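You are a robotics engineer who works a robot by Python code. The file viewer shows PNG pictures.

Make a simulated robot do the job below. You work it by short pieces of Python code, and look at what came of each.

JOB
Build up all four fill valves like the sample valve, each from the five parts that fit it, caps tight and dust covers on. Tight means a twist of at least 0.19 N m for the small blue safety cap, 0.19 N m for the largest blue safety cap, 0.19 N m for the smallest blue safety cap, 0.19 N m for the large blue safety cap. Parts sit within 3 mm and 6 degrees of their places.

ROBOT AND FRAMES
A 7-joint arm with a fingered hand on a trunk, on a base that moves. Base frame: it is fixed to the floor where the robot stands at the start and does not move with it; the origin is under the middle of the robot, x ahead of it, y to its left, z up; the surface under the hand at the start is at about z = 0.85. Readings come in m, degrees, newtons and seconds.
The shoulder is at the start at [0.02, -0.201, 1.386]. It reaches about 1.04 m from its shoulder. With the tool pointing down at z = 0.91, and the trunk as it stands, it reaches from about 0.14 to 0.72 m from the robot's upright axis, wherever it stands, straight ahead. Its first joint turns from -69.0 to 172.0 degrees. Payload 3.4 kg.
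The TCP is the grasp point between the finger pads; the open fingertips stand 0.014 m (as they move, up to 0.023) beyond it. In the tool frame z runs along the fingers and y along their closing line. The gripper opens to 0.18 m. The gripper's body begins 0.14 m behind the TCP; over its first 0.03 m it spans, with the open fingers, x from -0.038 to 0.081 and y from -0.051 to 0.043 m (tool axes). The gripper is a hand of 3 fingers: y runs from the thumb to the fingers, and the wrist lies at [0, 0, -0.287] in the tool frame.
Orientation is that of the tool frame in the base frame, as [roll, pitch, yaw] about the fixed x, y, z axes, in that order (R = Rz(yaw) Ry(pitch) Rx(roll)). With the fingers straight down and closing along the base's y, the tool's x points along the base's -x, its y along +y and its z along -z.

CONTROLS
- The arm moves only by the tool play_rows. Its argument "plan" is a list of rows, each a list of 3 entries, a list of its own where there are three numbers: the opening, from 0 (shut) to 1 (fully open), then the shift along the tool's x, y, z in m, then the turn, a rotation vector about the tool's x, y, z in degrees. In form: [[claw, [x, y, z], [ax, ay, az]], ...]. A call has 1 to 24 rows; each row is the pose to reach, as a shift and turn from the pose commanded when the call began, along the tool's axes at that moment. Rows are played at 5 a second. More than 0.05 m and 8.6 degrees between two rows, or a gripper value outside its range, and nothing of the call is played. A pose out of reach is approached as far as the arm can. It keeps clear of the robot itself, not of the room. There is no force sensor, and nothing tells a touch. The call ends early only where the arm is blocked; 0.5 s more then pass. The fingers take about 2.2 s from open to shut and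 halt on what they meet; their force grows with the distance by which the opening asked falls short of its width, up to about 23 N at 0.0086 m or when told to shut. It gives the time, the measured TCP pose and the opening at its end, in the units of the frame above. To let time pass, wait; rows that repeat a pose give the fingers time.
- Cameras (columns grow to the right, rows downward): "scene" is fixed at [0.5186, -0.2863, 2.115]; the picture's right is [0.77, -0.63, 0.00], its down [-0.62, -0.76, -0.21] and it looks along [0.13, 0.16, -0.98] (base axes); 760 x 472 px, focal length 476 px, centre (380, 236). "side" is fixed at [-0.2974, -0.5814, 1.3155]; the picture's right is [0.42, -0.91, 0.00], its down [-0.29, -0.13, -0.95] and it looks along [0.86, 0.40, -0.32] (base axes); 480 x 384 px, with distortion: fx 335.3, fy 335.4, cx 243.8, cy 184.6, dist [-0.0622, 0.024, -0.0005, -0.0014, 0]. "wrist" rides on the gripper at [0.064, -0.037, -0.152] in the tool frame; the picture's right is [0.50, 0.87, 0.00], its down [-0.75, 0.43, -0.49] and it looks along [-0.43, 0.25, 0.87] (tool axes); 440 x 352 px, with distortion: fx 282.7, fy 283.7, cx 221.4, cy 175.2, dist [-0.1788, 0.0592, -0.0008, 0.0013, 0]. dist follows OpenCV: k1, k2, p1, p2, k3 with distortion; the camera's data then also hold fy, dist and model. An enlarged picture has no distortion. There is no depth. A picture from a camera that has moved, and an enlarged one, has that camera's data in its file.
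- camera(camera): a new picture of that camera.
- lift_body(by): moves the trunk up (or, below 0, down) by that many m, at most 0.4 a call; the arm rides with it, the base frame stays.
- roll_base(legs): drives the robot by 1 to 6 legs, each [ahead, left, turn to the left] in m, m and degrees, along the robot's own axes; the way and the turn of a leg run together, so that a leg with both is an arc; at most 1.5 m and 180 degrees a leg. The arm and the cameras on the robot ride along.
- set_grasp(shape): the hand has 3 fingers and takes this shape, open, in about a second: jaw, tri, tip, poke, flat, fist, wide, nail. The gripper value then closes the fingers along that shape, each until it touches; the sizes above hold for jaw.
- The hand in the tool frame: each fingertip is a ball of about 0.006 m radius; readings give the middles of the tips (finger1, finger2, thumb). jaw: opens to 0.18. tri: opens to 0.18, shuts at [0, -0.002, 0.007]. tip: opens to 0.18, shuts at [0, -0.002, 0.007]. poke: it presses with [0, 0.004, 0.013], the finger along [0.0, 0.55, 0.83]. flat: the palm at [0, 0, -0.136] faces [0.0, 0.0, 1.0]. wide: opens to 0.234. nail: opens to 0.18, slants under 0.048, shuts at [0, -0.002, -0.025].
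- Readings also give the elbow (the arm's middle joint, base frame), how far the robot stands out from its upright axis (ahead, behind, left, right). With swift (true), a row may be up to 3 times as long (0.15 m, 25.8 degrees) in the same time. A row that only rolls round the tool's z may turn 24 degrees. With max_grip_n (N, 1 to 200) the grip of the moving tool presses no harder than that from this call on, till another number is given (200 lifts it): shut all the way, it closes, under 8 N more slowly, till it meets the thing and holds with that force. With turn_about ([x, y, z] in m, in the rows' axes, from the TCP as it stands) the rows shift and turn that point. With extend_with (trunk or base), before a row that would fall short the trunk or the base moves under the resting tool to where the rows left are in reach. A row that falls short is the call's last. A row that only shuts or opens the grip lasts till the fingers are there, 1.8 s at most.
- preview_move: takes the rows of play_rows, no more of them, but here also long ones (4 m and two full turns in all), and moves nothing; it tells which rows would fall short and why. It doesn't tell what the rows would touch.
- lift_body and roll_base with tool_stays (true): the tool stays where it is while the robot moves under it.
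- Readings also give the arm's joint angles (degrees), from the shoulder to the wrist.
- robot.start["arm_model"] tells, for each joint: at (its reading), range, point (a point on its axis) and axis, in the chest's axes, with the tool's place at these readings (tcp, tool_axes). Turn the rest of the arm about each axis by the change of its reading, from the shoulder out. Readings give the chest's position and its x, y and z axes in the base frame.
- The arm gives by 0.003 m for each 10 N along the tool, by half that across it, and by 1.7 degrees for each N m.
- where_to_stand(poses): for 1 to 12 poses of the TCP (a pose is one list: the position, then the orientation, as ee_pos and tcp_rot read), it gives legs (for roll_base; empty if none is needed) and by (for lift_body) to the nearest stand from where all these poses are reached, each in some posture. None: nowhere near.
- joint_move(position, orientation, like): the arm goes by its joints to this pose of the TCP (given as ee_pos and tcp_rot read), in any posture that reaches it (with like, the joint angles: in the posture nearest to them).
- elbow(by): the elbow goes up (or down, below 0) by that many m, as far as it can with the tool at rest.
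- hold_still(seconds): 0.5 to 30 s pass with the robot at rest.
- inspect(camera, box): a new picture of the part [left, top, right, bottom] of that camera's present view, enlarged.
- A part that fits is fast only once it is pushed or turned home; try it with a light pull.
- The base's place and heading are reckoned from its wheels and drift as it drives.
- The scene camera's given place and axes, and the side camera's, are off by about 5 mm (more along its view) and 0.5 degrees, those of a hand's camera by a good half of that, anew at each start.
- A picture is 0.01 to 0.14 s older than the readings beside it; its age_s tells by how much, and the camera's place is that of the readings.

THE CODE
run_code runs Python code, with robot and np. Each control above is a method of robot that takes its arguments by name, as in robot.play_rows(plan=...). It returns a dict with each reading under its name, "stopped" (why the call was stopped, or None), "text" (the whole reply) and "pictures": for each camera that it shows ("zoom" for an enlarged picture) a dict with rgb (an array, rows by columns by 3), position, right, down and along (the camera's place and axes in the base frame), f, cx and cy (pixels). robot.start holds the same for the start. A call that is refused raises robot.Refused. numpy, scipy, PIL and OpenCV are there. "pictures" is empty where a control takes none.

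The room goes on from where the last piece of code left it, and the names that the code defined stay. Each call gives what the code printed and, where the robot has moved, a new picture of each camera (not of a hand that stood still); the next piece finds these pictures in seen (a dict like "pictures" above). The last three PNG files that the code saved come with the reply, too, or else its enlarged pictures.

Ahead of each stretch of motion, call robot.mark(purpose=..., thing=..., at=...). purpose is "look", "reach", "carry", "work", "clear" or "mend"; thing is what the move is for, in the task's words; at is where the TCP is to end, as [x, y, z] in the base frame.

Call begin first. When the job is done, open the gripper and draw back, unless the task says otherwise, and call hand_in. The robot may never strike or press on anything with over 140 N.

Request:
begin()

```text
The code runs in /workdir/runs/start0.
clock: 0.0
ee_pos: [0.3134, -0.4131, 1.1473]
tcp_rot: [-180.0, -0.1, -179.9]
opening: 0.1801
shape: jaw
fingertips: [[0.083, 0.0484, 0.007], [-0.0831, 0.0475, 0.0071], [0.0006, -0.0958, 0.0071]]
joint angles: [12.8, 120.0, -25.2, 122.4, -69.5, 66.6, 108.1]
elbow: [0.0091, -0.543, 1.569]
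trunk travel left (down, up): [-0.491, 0.051]
robot x, y, heading: [0.0019, 0.003, -0.4]
stands out: [0.406, 0.256, 0.238, 0.63]
chest position: [0.0025, -0.0086, 1.3856]
chest axes: [[1.0, 0.0, -0.0026], [0.0, 1.0, 0.0058], [0.0026, -0.0058, 1.0]]
at 0 s; pictures: scene, wrist, side
```

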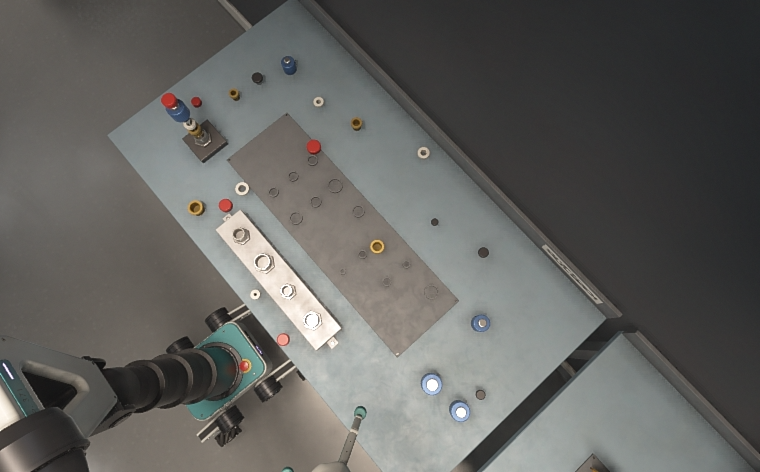

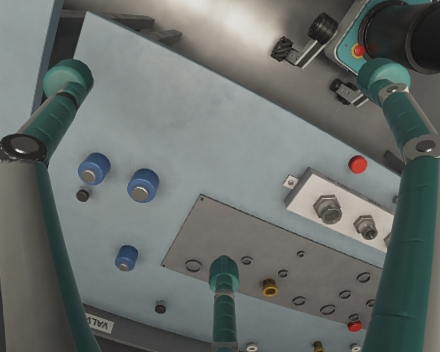

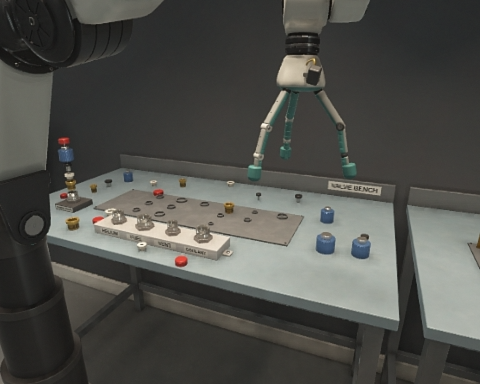

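```python
print(robot.start.keys())
for k,v in robot.start.items():
    if k not in ('pictures',): print(k, v)
for c,p in robot.start['pictures'].items():
    print(c,{k:v for k,v in p.items() if k!='rgb'})
r=robot.inspect(camera='side',box=[40,125,120,225])
print({k:v for k,v in r['pictures']['zoom'].items() if k!='rgb'}, r['pictures']['zoom']['rgb'].shape)
r=robot.inspect(camera='scene',box=[140,80,250,180])
r=robot.inspect(camera='side',box=[85,190,245,280])
```

```text
dict_keys(['stopped', 'text', 'clock', 'ee_pos', 'tcp_rot', 'opening', 'shape', 'fingertips', 'joint angles', 'elbow', 'trunk travel left (down, up)', 'robot x, y, heading', 'stands out', 'chest position', 'chest axes', 'pictures', 'arm_model'])
stopped None
text clock: 0.0
ee_pos: [0.3134, -0.4131, 1.1473]
tcp_rot: [-180.0, -0.1, -179.9]
opening: 0.1801
shape: jaw
fingertips: [[0.083, 0.0484, 0.007], [-0.0831, 0.0475, 0.0071], [0.0006, -0.0958, 0.0071]]
joint angles: [12.8, 120.0, -25.2, 122.4, -69.5, 66.6, 108.1]
elbow: [0.0091, -0.543, 1.569]
trunk travel left (down, up): [-0.491, 0.051]
robot x, y, heading: [0.0019, 0.003, -0.4]
stands out: [0.406, 0.256, 0.238, 0.63]
chest position: [0.0025, -0.0086, 1.3856]
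chest axes: [[1.0, 0.0, -0.0026], [0.0, 1.0, 0.0058], [0.0026, -0.0058, 1.0]]
clock 0.0
ee_pos [0.3134, -0.4131, 1.1473]
tcp_rot [-180.0, -0.1, -179.9]
opening 0.1801
shape jaw
fingertips [[0.083, 0.0484, 0.007], [-0.0831, 0.0475, 0.0071], [0.0006, -0.0958, 0.0071]]
joint angles [12.8, 120.0, -25.2, 122.4, -69.5, 66.6, 108.1]
elbow [0.0091, -0.543, 1.569]
trunk travel left (down, up) [-0.491, 0.051]
robot x, y, heading [0.0019, 0.003, -0.4]
stands out [0.406, 0.256, 0.238, 0.63]
chest position [0.0025, -0.0086, 1.3856]
chest axes [[1.0, 0.0, -0.0026], [0.0, 1.0, 0.0058], [0.0026, -0.0058, 1.0]]
arm_model {'at': [12.81, 120.04, -25.24, 122.39, -69.49, 66.63, 108.13], 'range': [[-66.0, 170.0], [-23.0, 147.0], [-147.0, 147.0], [2.0, 144.0], [-164.0, 164.0], [-115.0, 115.0], [-172.0, 172.0]], 'point': [[0.0185, -0.118, 0.0013], [0.0185, -0.1929, 0.0017], [0.0056, -0.2926, 0.0586], [0.0065, -0.5318, 0.1864], [0.1194, -0.527, 0.1519], [0.3098, -0.396, 0.0553], [0.31, -0.3966, 0.0003]], 'axis': [[0.0, -1.0, 0.0058], [-0.9749, -0.0013, -0.2227], [-0.1115, -0.8628, 0.493], [0.2413, 0.4578, 0.8557], [0.8737, 0.2812, -0.3968], [-0.311, 0.9503, -0.0113], [0.0032, -0.0109, -0.9999]], 'slides': [False, False, False, False, False, False, False], 'tcp': [0.3107, -0.3991, -0.2319], 'tool_axes': [[-1.0, 0.0001, -0.0033], [0.0001, 0.9999, -0.0109], [0.0032, -0.0109, -0.9999]]}
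scene {'position': array([ 0.5186, -0.2863,  2.115 ]), 'right': array([ 0.7746, -0.6324,  0.    ]), 'down': array([-0.6183, -0.7572, -0.2107]), 'along': array([ 0.1332,  0.1632, -0.9776]), 'f': 475.8, 'cx': 380.0, 'cy': 236.0, 'age_s': 0.061}
wrist {'position': array([ 0.2493, -0.4505,  1.3009]), 'right': array([-0.4999,  0.8661,  0.0014]), 'down': array([0.7535, 0.4341, 0.4937]), 'along': array([ 0.427 ,  0.2479, -0.8696]), 'f': 282.7, 'cx': 221.4, 'cy': 175.2, 'fy': 283.7, 'dist': array([-0.1788,  0.0592, -0.0008,  0.0013,  0.    ]), 'model': 'radial', 'age_s': 0.036}
side {'position': array([-0.2974, -0.5814,  1.3155]), 'right': array([ 0.4168, -0.909 ,  0.    ]), 'down': array([-0.2878, -0.132 , -0.9485]), 'along': array([ 0.8622,  0.3954, -0.3167]), 'f': 335.3, 'cx': 243.8, 'cy': 184.6, 'fy': 335.4, 'dist': array([-0.0622,  0.024 , -0.0005, -0.0014,  0.    ]), 'model': 'radial', 'age_s': 0.103}
{'position': array([-0.2974, -0.5814,  1.3155]), 'right': array([ 0.4168, -0.909 ,  0.    ]), 'down': array([-0.2878, -0.132 , -0.9485]), 'along': array([ 0.8622,  0.3954, -0.3167]), 'f': 1262.2, 'cx': 865.3, 'cy': 228.5, 'age_s': 0.103} (384, 480, 3)
at 0 s; pictures: 002_zoom.png, 003_zoom.png, 004_zoom.png
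```

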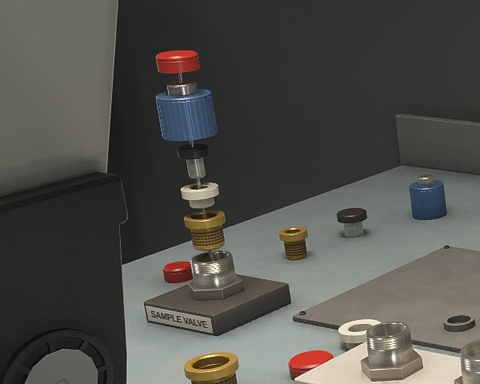

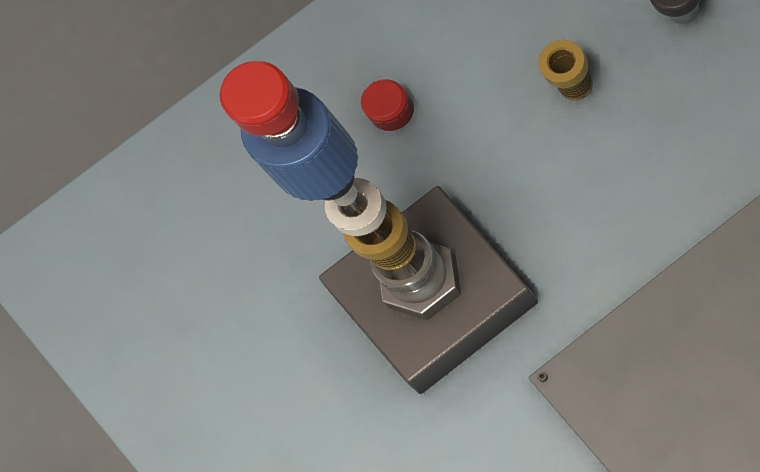

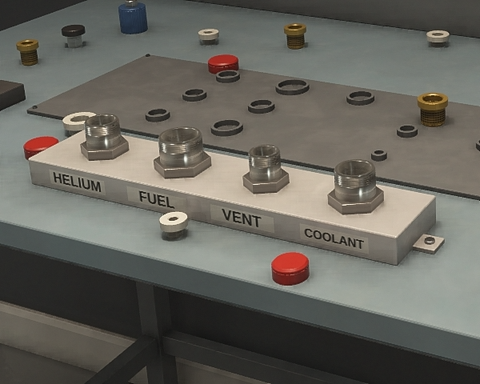

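```python
from PIL import Image
import os
def zoom(cam,box,name=None):
    r=robot.inspect(camera=cam,box=box)
    p=r['pictures']['zoom']
    if name: Image.fromarray(p['rgb']).save(name)
    return p
def up(p,name,s=2):
    im=Image.fromarray(p['rgb']); im=im.resize((im.width*s,im.height*s),Image.LANCZOS); im.save(name)
a=zoom('side',[48,132,88,176]); up(a,'a.png')
b=zoom('side',[50,165,95,212]); up(b,'b.png')
c=zoom('scene',[100,0,620,440]); up(c,'c.png')
```

```text
at 0 s; pictures: a.png, b.png, c.png
```

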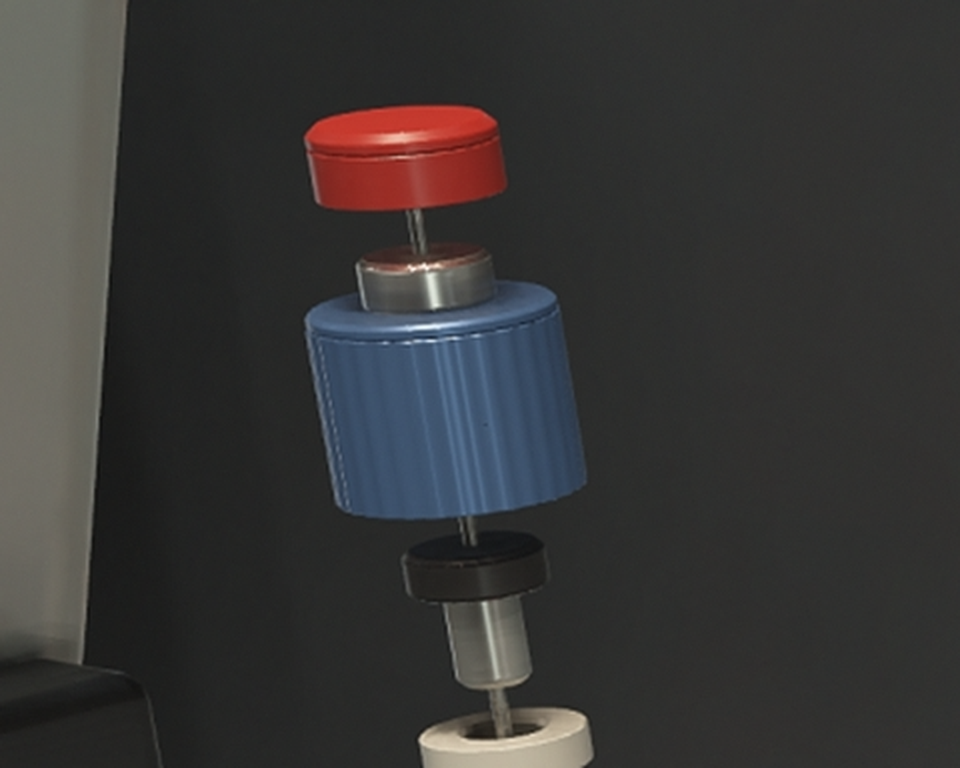

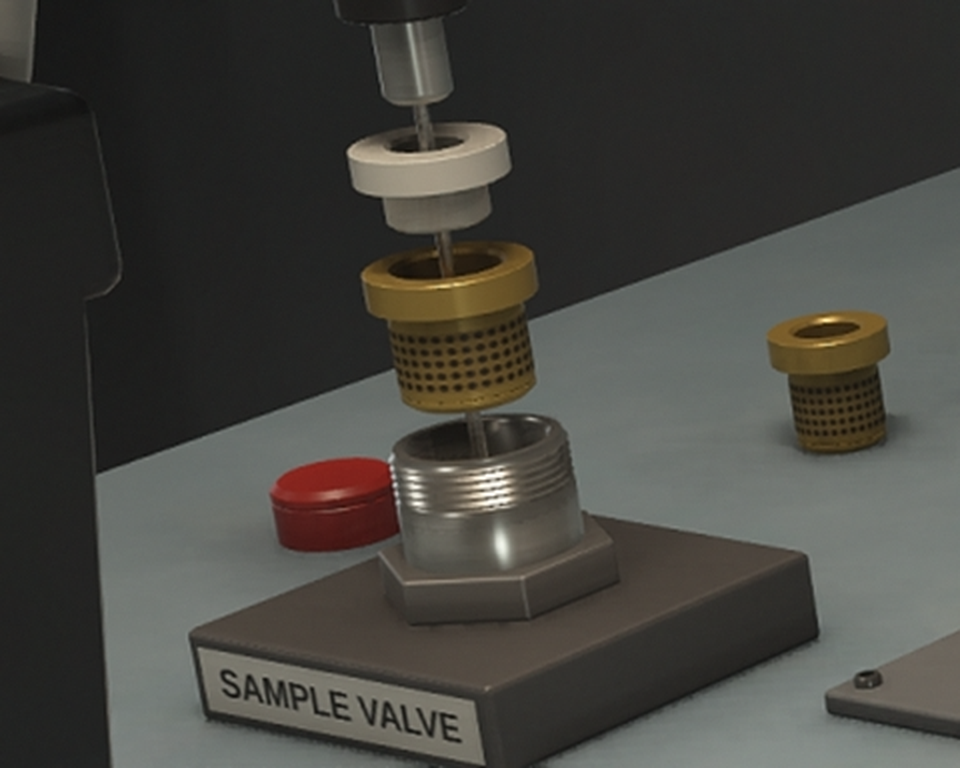

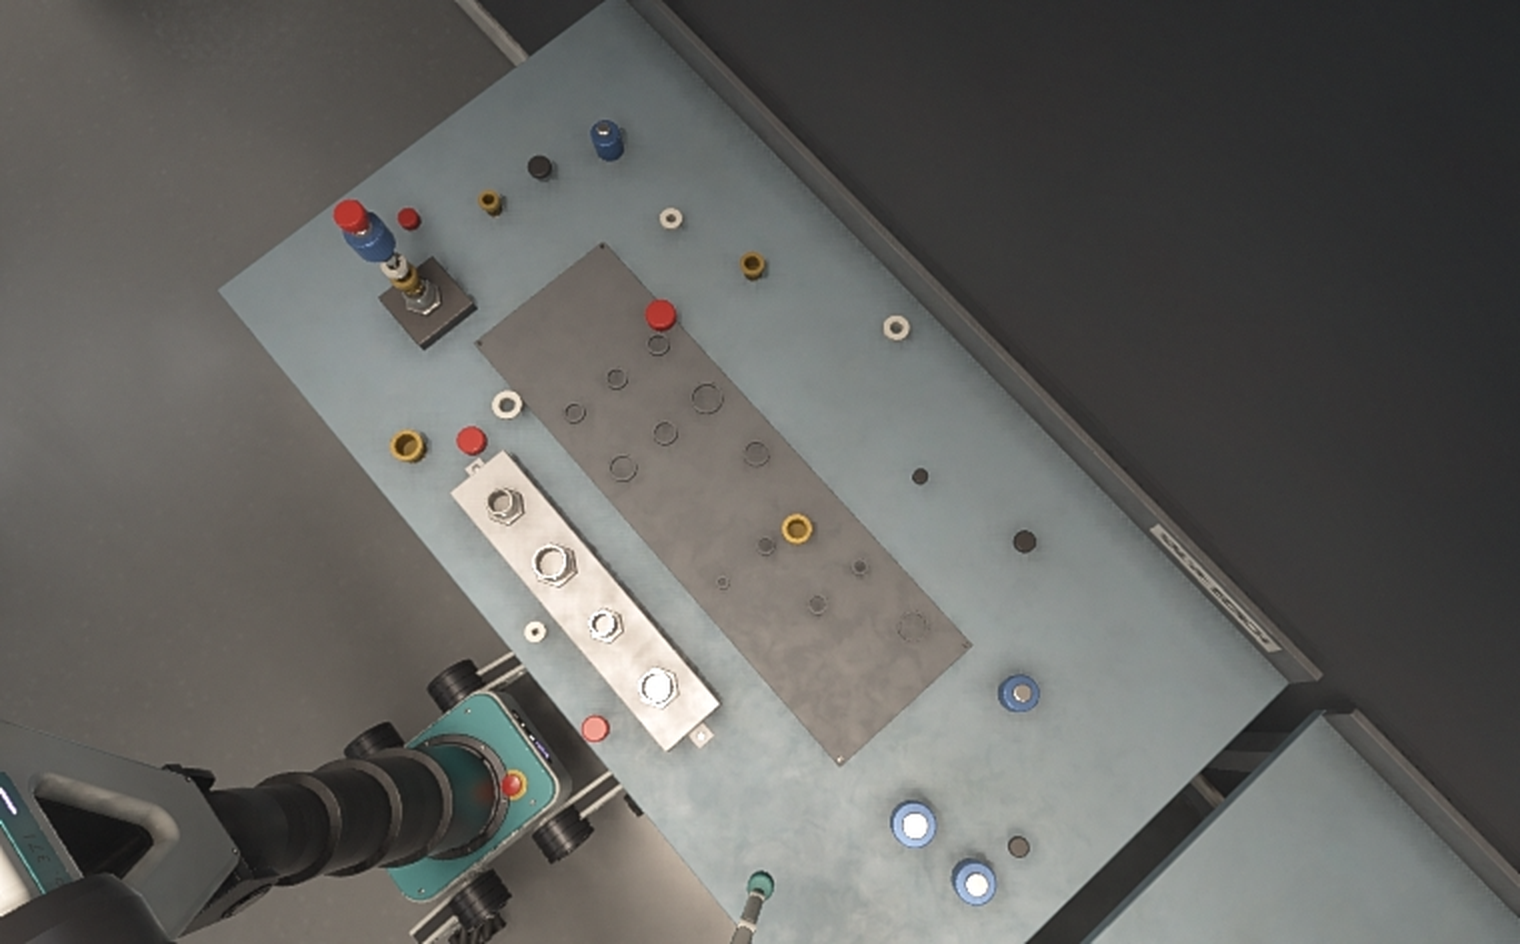

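```python
import cv2, pickle
def ray(p,u,v):
    if 'dist' in p and p.get('dist') is not None:
        K=np.array([[p['f'],0,p['cx']],[0,p.get('fy',p['f']),p['cy']],[0,0,1]])
        x,y=cv2.undistortPoints(np.array([[[u,v]]],float),K,np.array(p['dist'],float))[0,0]
    else:
        x=(u-p['cx'])/p['f']; y=(v-p['cy'])/p['f']
    d=np.array(p['right'])*x+np.array(p['down'])*y+np.array(p['along'])
    return np.array(p['position']),d/np.linalg.norm(d)
def onz(p,u,v,z):
    o,d=ray(p,u,v); return o+d*(z-o[2])/d[2]
def proj(p,X):
    X=np.atleast_2d(X)-np.array(p['position'])
    R=np.array([p['right'],p['down'],p['along']])
    c=X@R.T; x=c[:,0]/c[:,2]; y=c[:,1]/c[:,2]
    if 'dist' in p and p.get('dist') is not None:
        k1,k2,p1,p2,k3=p['dist']; r2=x*x+y*y; s=1+k1*r2+k2*r2*r2+k3*r2**3
        x,y=x*s+2*p1*x*y+p2*(r2+2*x*x), y*s+p1*(r2+2*y*y)+2*p2*x*y
    return np.stack([p['cx']+p['f']*x,p['cy']+p.get('fy',p['f'])*y],1)
S0=robot.start['pictures']['scene']; D0=robot.start['pictures']['side']; W0=robot.start['pictures']['wrist']
px={'brA':(234,94),'brB':(356,123),'brC':(196,207),'brD':(377,246),
'whA':(319,101),'whB':(423,152),'whC':(242,188),'whD':(255,294),
'bkA':(257,77),'bkB':(434,222),'bkC':(483,252),'bkD':(480,394),
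'blA':(288,63),'blB':(481,323),'blC':(431,384),'blD':(460,411),
'rdA':(196,102),'rdB':(314,146),'rdC':(226,205),'rdD':(283,339),
'HEL':(241,235),'FUE':(264,262),'VEN':(288,291),'COO':(313,320)}
hz={'br':.88,'wh':.868,'bk':.878,'bl':.89,'rd':.865,'HE':.915,'FU':.915,'VE':.915,'CO':.915}
rough={}
ZS={}
for k,(u,v) in px.items():
    rough[k]=onz(S0,u,v,hz[k[:2]]); print(k,rough[k].round(3),proj(D0,rough[k]).round(0))
    ZS[k]=zoom('scene',[u-63,v-39,u+63,v+39])
print({k:v for k,v in ZS['brA'].items() if k!='rgb'})
def crop(p,X,w=100):
    u,v=proj(p,X)[0]; u=int(u);v=int(v)
    im=Image.fromarray(p['rgb']).crop((u-w,v-w,u+w,v+w)); return im
from PIL import ImageDraw
def sheet(ims,names,cols,fn):
    w,h=ims[0].size; rows=(len(ims)+cols-1)//cols
    S=Image.new('RGB',(w*cols,h*rows))
    for i,(im,n) in enumerate(zip(ims,names)):
        im=im.copy(); ImageDraw.Draw(im).text((3,3),n,fill=(255,255,0)); S.paste(im,((i%cols)*w,(i//cols)*h))
    S.save(fn)
ks=list(px)
sheet([crop(ZS[k],rough[k],80).resize((320,320),Image.LANCZOS) for k in ks[:12]],ks[:12],4,'a.png')
sheet([crop(ZS[k],rough[k],80).resize((320,320),Image.LANCZOS) for k in ks[12:]],ks[12:],4,'b.png')
```

```text
brA [0.627 0.501 0.88 ] [[ 98. 186.]]
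brB [0.839 0.213 0.88 ] [[186. 180.]]
brC [0.354 0.295 0.88 ] [[ 78. 219.]]
brD [ 0.664 -0.096  0.88 ] [[232. 206.]]
whA [0.803 0.337 0.868] [[157. 181.]]
whB [0.933 0.032 0.868] [[233. 182.]]
whC [0.481 0.265 0.868] [[115. 210.]]
whD [0.338 0.008 0.868] [[146. 244.]]
bkA [0.709 0.504 0.878] [[112. 180.]]
bkB [ 0.823 -0.142  0.878] [[261. 194.]]
bkC [ 0.87  -0.285  0.878] [[301. 195.]]
bkD [ 0.626 -0.547  0.878] [[368. 235.]]
blA [0.802 0.476 0.89 ] [[132. 173.]]
blB [ 0.741 -0.418  0.89 ] [[330. 210.]]
blC [ 0.547 -0.451  0.89 ] [[329. 237.]]
blD [ 0.56  -0.544  0.89 ] [[364. 241.]]
rdA [0.529 0.559 0.865] [[ 69. 194.]]
rdB [0.709 0.239 0.865] [[162. 192.]]
rdC [0.418 0.255 0.865] [[103. 218.]]
rdD [ 0.325 -0.13   0.865] [[185. 258.]]
HEL [0.406 0.143 0.915] [[124. 211.]]
FUE [0.41  0.049 0.915] [[150. 216.]]
VEN [ 0.413 -0.049  0.915] [[178. 222.]]
COO [ 0.418 -0.146  0.915] [[208. 227.]]
{'position': array([ 0.5186, -0.2863,  2.115 ]), 'right': array([ 0.7746, -0.6324,  0.    ]), 'down': array([-0.6183, -0.7572, -0.2107]), 'along': array([ 0.1332,  0.1632, -0.9776]), 'f': 2870.0, 'cx': 1260.6, 'cy': 1092.5, 'age_s': 0.061}
at 0 s; pictures: a.png, b.png
```

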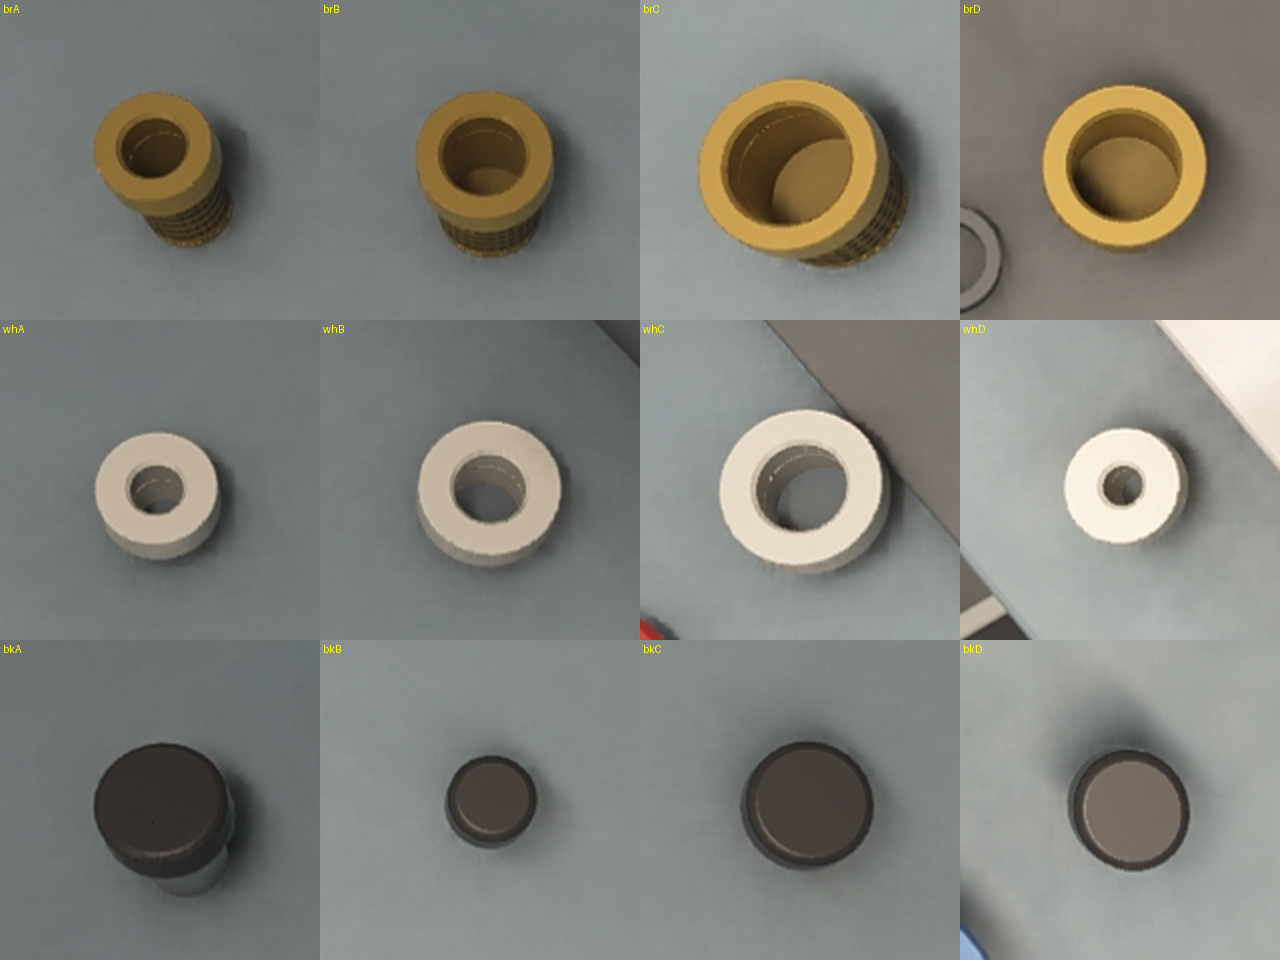

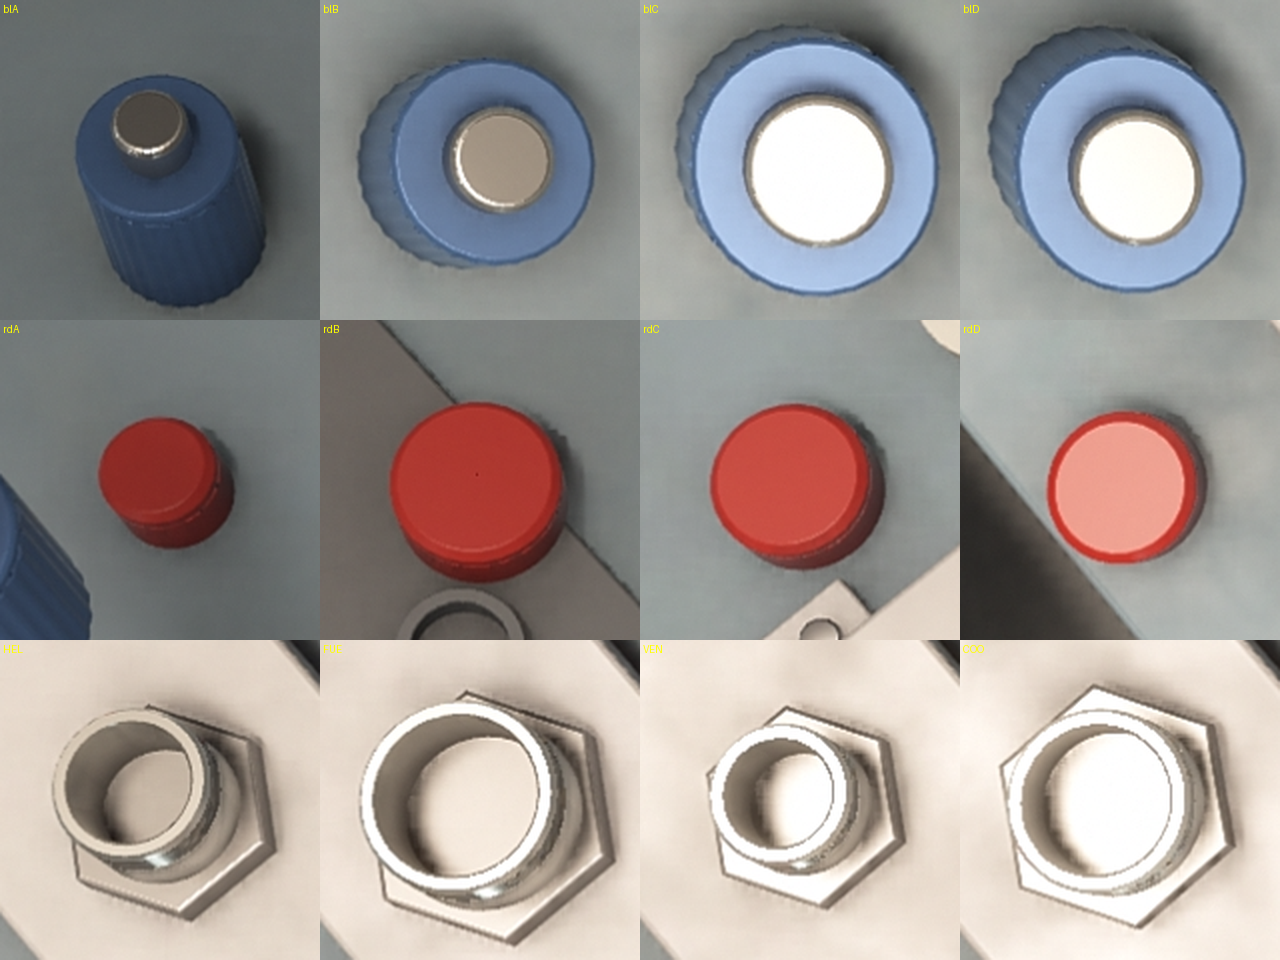

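```python
ZD={}
sp={'brA':(94,187),'brB':(183,183),'brC':(72,223),'brD':(229,208),'whA':(154,183),'whB':(230,184),'whC':(111,213),'whD':(142,246),
'bkA':(108,183),'bkB':(258,196),'bkC':(298,198),'bkD':(365,238),'blA':(128,176),'blB':(327,214),'blC':(325,242),'blD':(360,246),
'rdA':(64,196),'rdB':(159,193),'rdC':(99,221),'rdD':(181,261),'HEL':(119,216),'FUE':(145,222),'VEN':(173,227),'COO':(204,234)}
ims=[]
for k,(u,v) in sp.items():
    ZD[k]=zoom('side',[u-40,v-32,u+40,v+32])
    ims.append(Image.fromarray(ZD[k]['rgb']).crop((160,112,320,272)).resize((320,320),Image.LANCZOS))
sheet(ims[:12],ks[:12],4,'a.png'); sheet(ims[12:],ks[12:],4,'b.png')
print({k:v for k,v in ZD['brA'].items() if k!='rgb'})
```

```text
{'position': array([-0.2974, -0.5814,  1.3155]), 'right': array([ 0.4168, -0.909 ,  0.    ]), 'down': array([-0.2878, -0.132 , -0.9485]), 'along': array([ 0.8622,  0.3954, -0.3167]), 'f': 1949.0, 'cx': 1121.3, 'cy': 177.3, 'age_s': 0.103}
at 0 s; pictures: a.png, b.png
```

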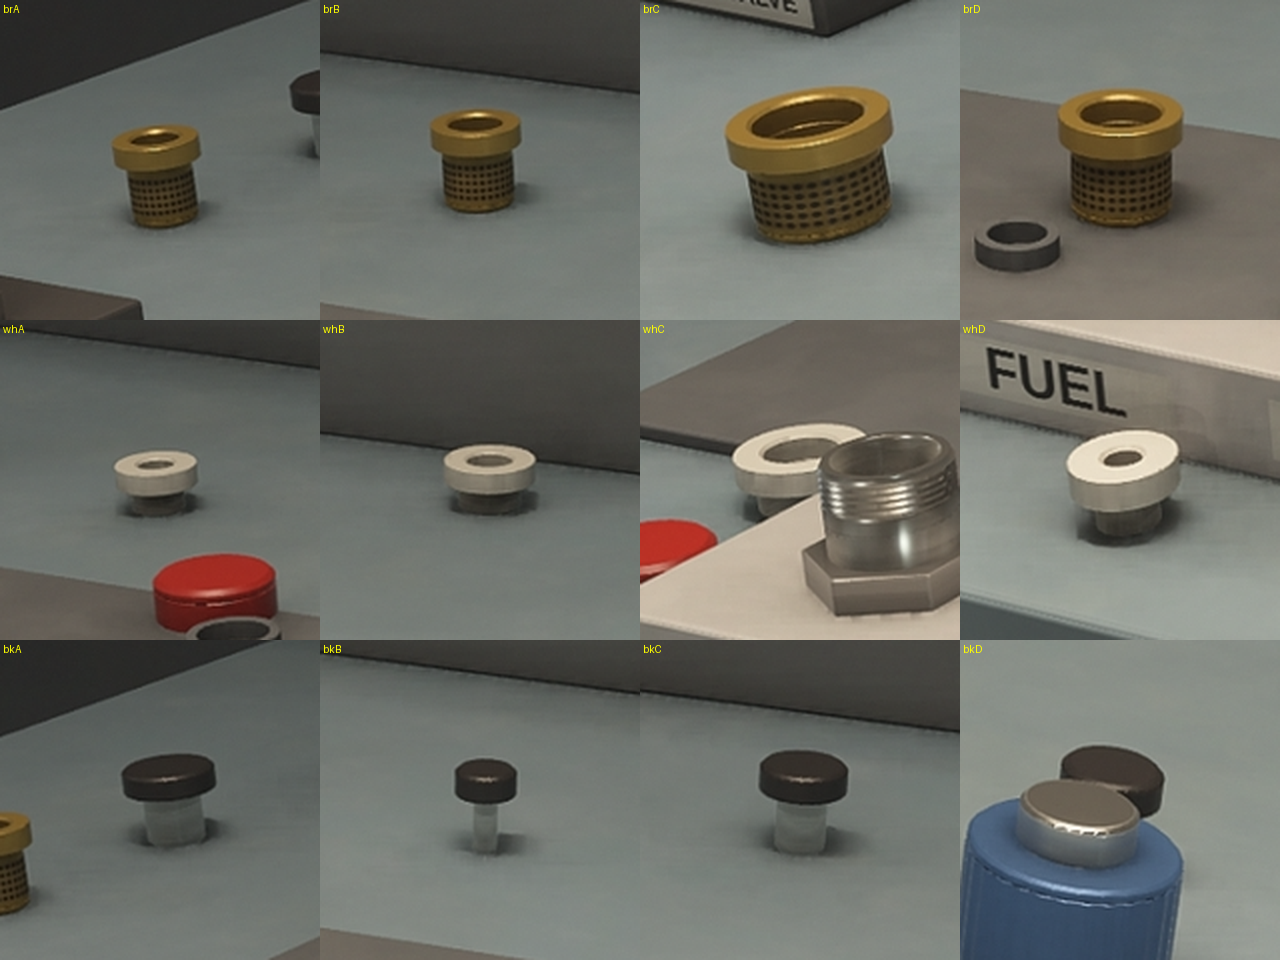

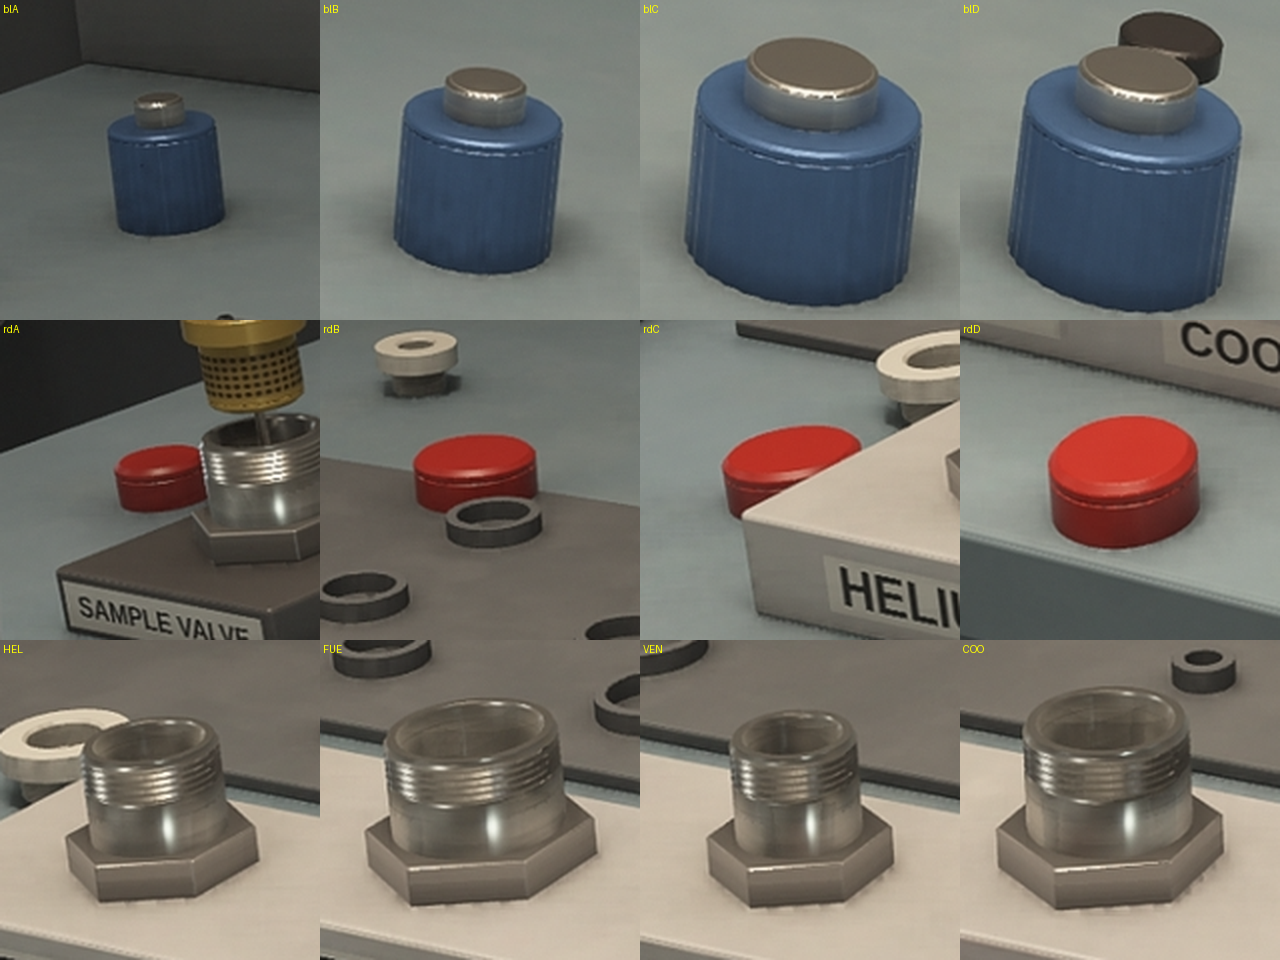

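```python
T1=zoom('side',[235,100,375,200]); up(T1,'a.png')
T2=zoom('side',[0,0,480,384]); up(T2,'b.png')
T3=zoom('wrist',[0,0,440,352]); up(T3,'c.png',3)
```

```text
at 0 s; pictures: a.png, b.png, c.png
```

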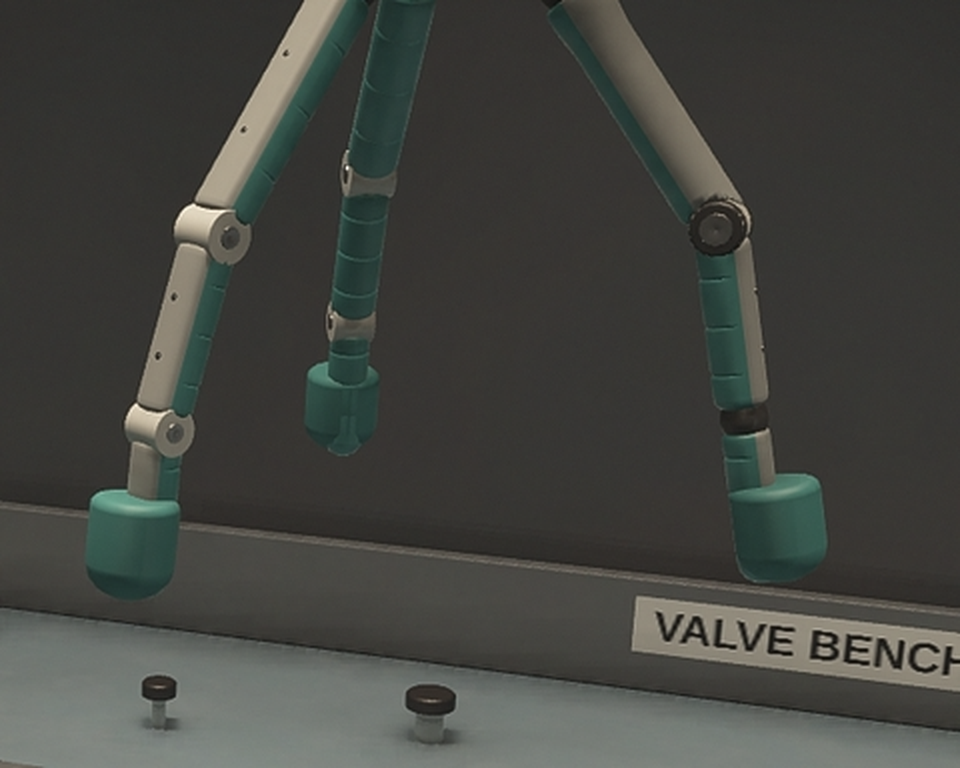

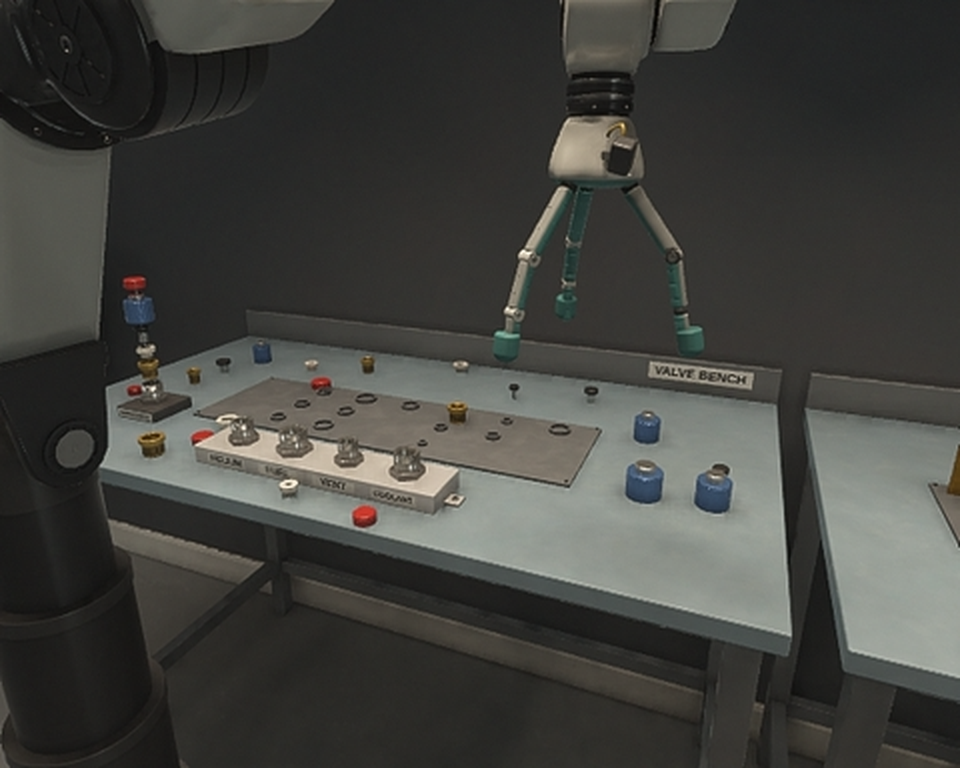

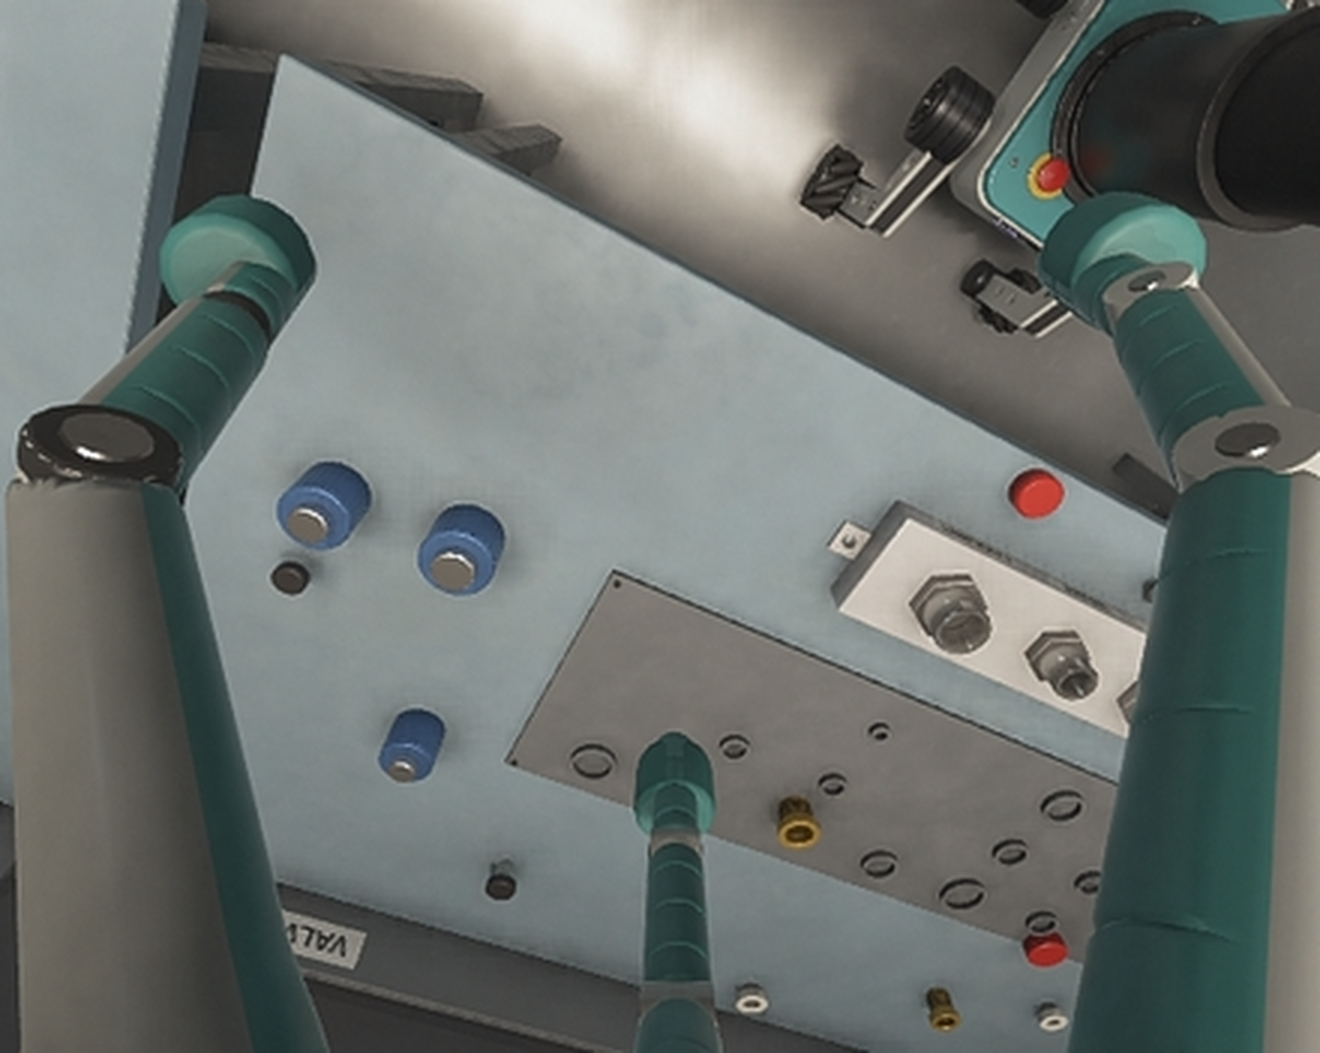

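```python
from scipy.spatial.transform import Rotation as Rot
def Rm(rpy): return Rot.from_euler('xyz',rpy,degrees=True).as_matrix()
st=robot.start
def tips_world(r): return np.array(r['ee_pos'])+np.array(r['fingertips'])@Rm(r['tcp_rot']).T
tw=tips_world(st); print(tw)
ims=[];TZ=[]
for cam,P,hw,hh in (('side',D0,40,32),('scene',S0,63,39),('wrist',W0,44,35)):
    for i,t in enumerate(tw):
        u,v=proj(P,t)[0]; print(cam,i,u,v)
        H,W=P['rgb'].shape[:2]
        u=min(max(u,hw),W-hw); v=min(max(v,hh),H-hh)
        z=zoom(cam,[int(u-hw),int(v-hh),int(u+hw),int(v+hh)]); TZ.append(z)
        im=Image.fromarray(z['rgb']); d=ImageDraw.Draw(im)
        uu,vv=proj(z,t)[0]; rr=0.006*z['f']/np.dot(t-z['position'],z['along'])
        d.ellipse([uu-rr,vv-rr,uu+rr,vv+rr],outline=(255,0,0))
        w=170 if cam=='wrist' else 90
        ims.append(im.crop((int(uu-w),int(vv-w),int(uu+w),int(vv+w))).resize((360,360),Image.LANCZOS))
sheet(ims,['']*9,3,'a.png')
```

```text
[[ 0.23030356 -0.36484496  1.14044487]
 [ 0.39640445 -0.36545506  1.14005497]
 [ 0.31295481 -0.50890092  1.14020106]]
side 0 256.7898469078212 176.4880216956917
side 1 285.853826432878 156.6129595215296
side 2 346.60809658039926 174.23566902313868
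scene 0 288.3542504860416 469.8434323319574
scene 1 357.03426943184814 411.56361574370135
scene 2 370.0906878853806 504.1162559580139
wrist 0 366.13331332747686 77.14495008248326
wrist 1 221.30350704610947 260.394448173176
wrist 2 78.60543629760772 76.61458258300144
at 0 s; pictures: a.png
```

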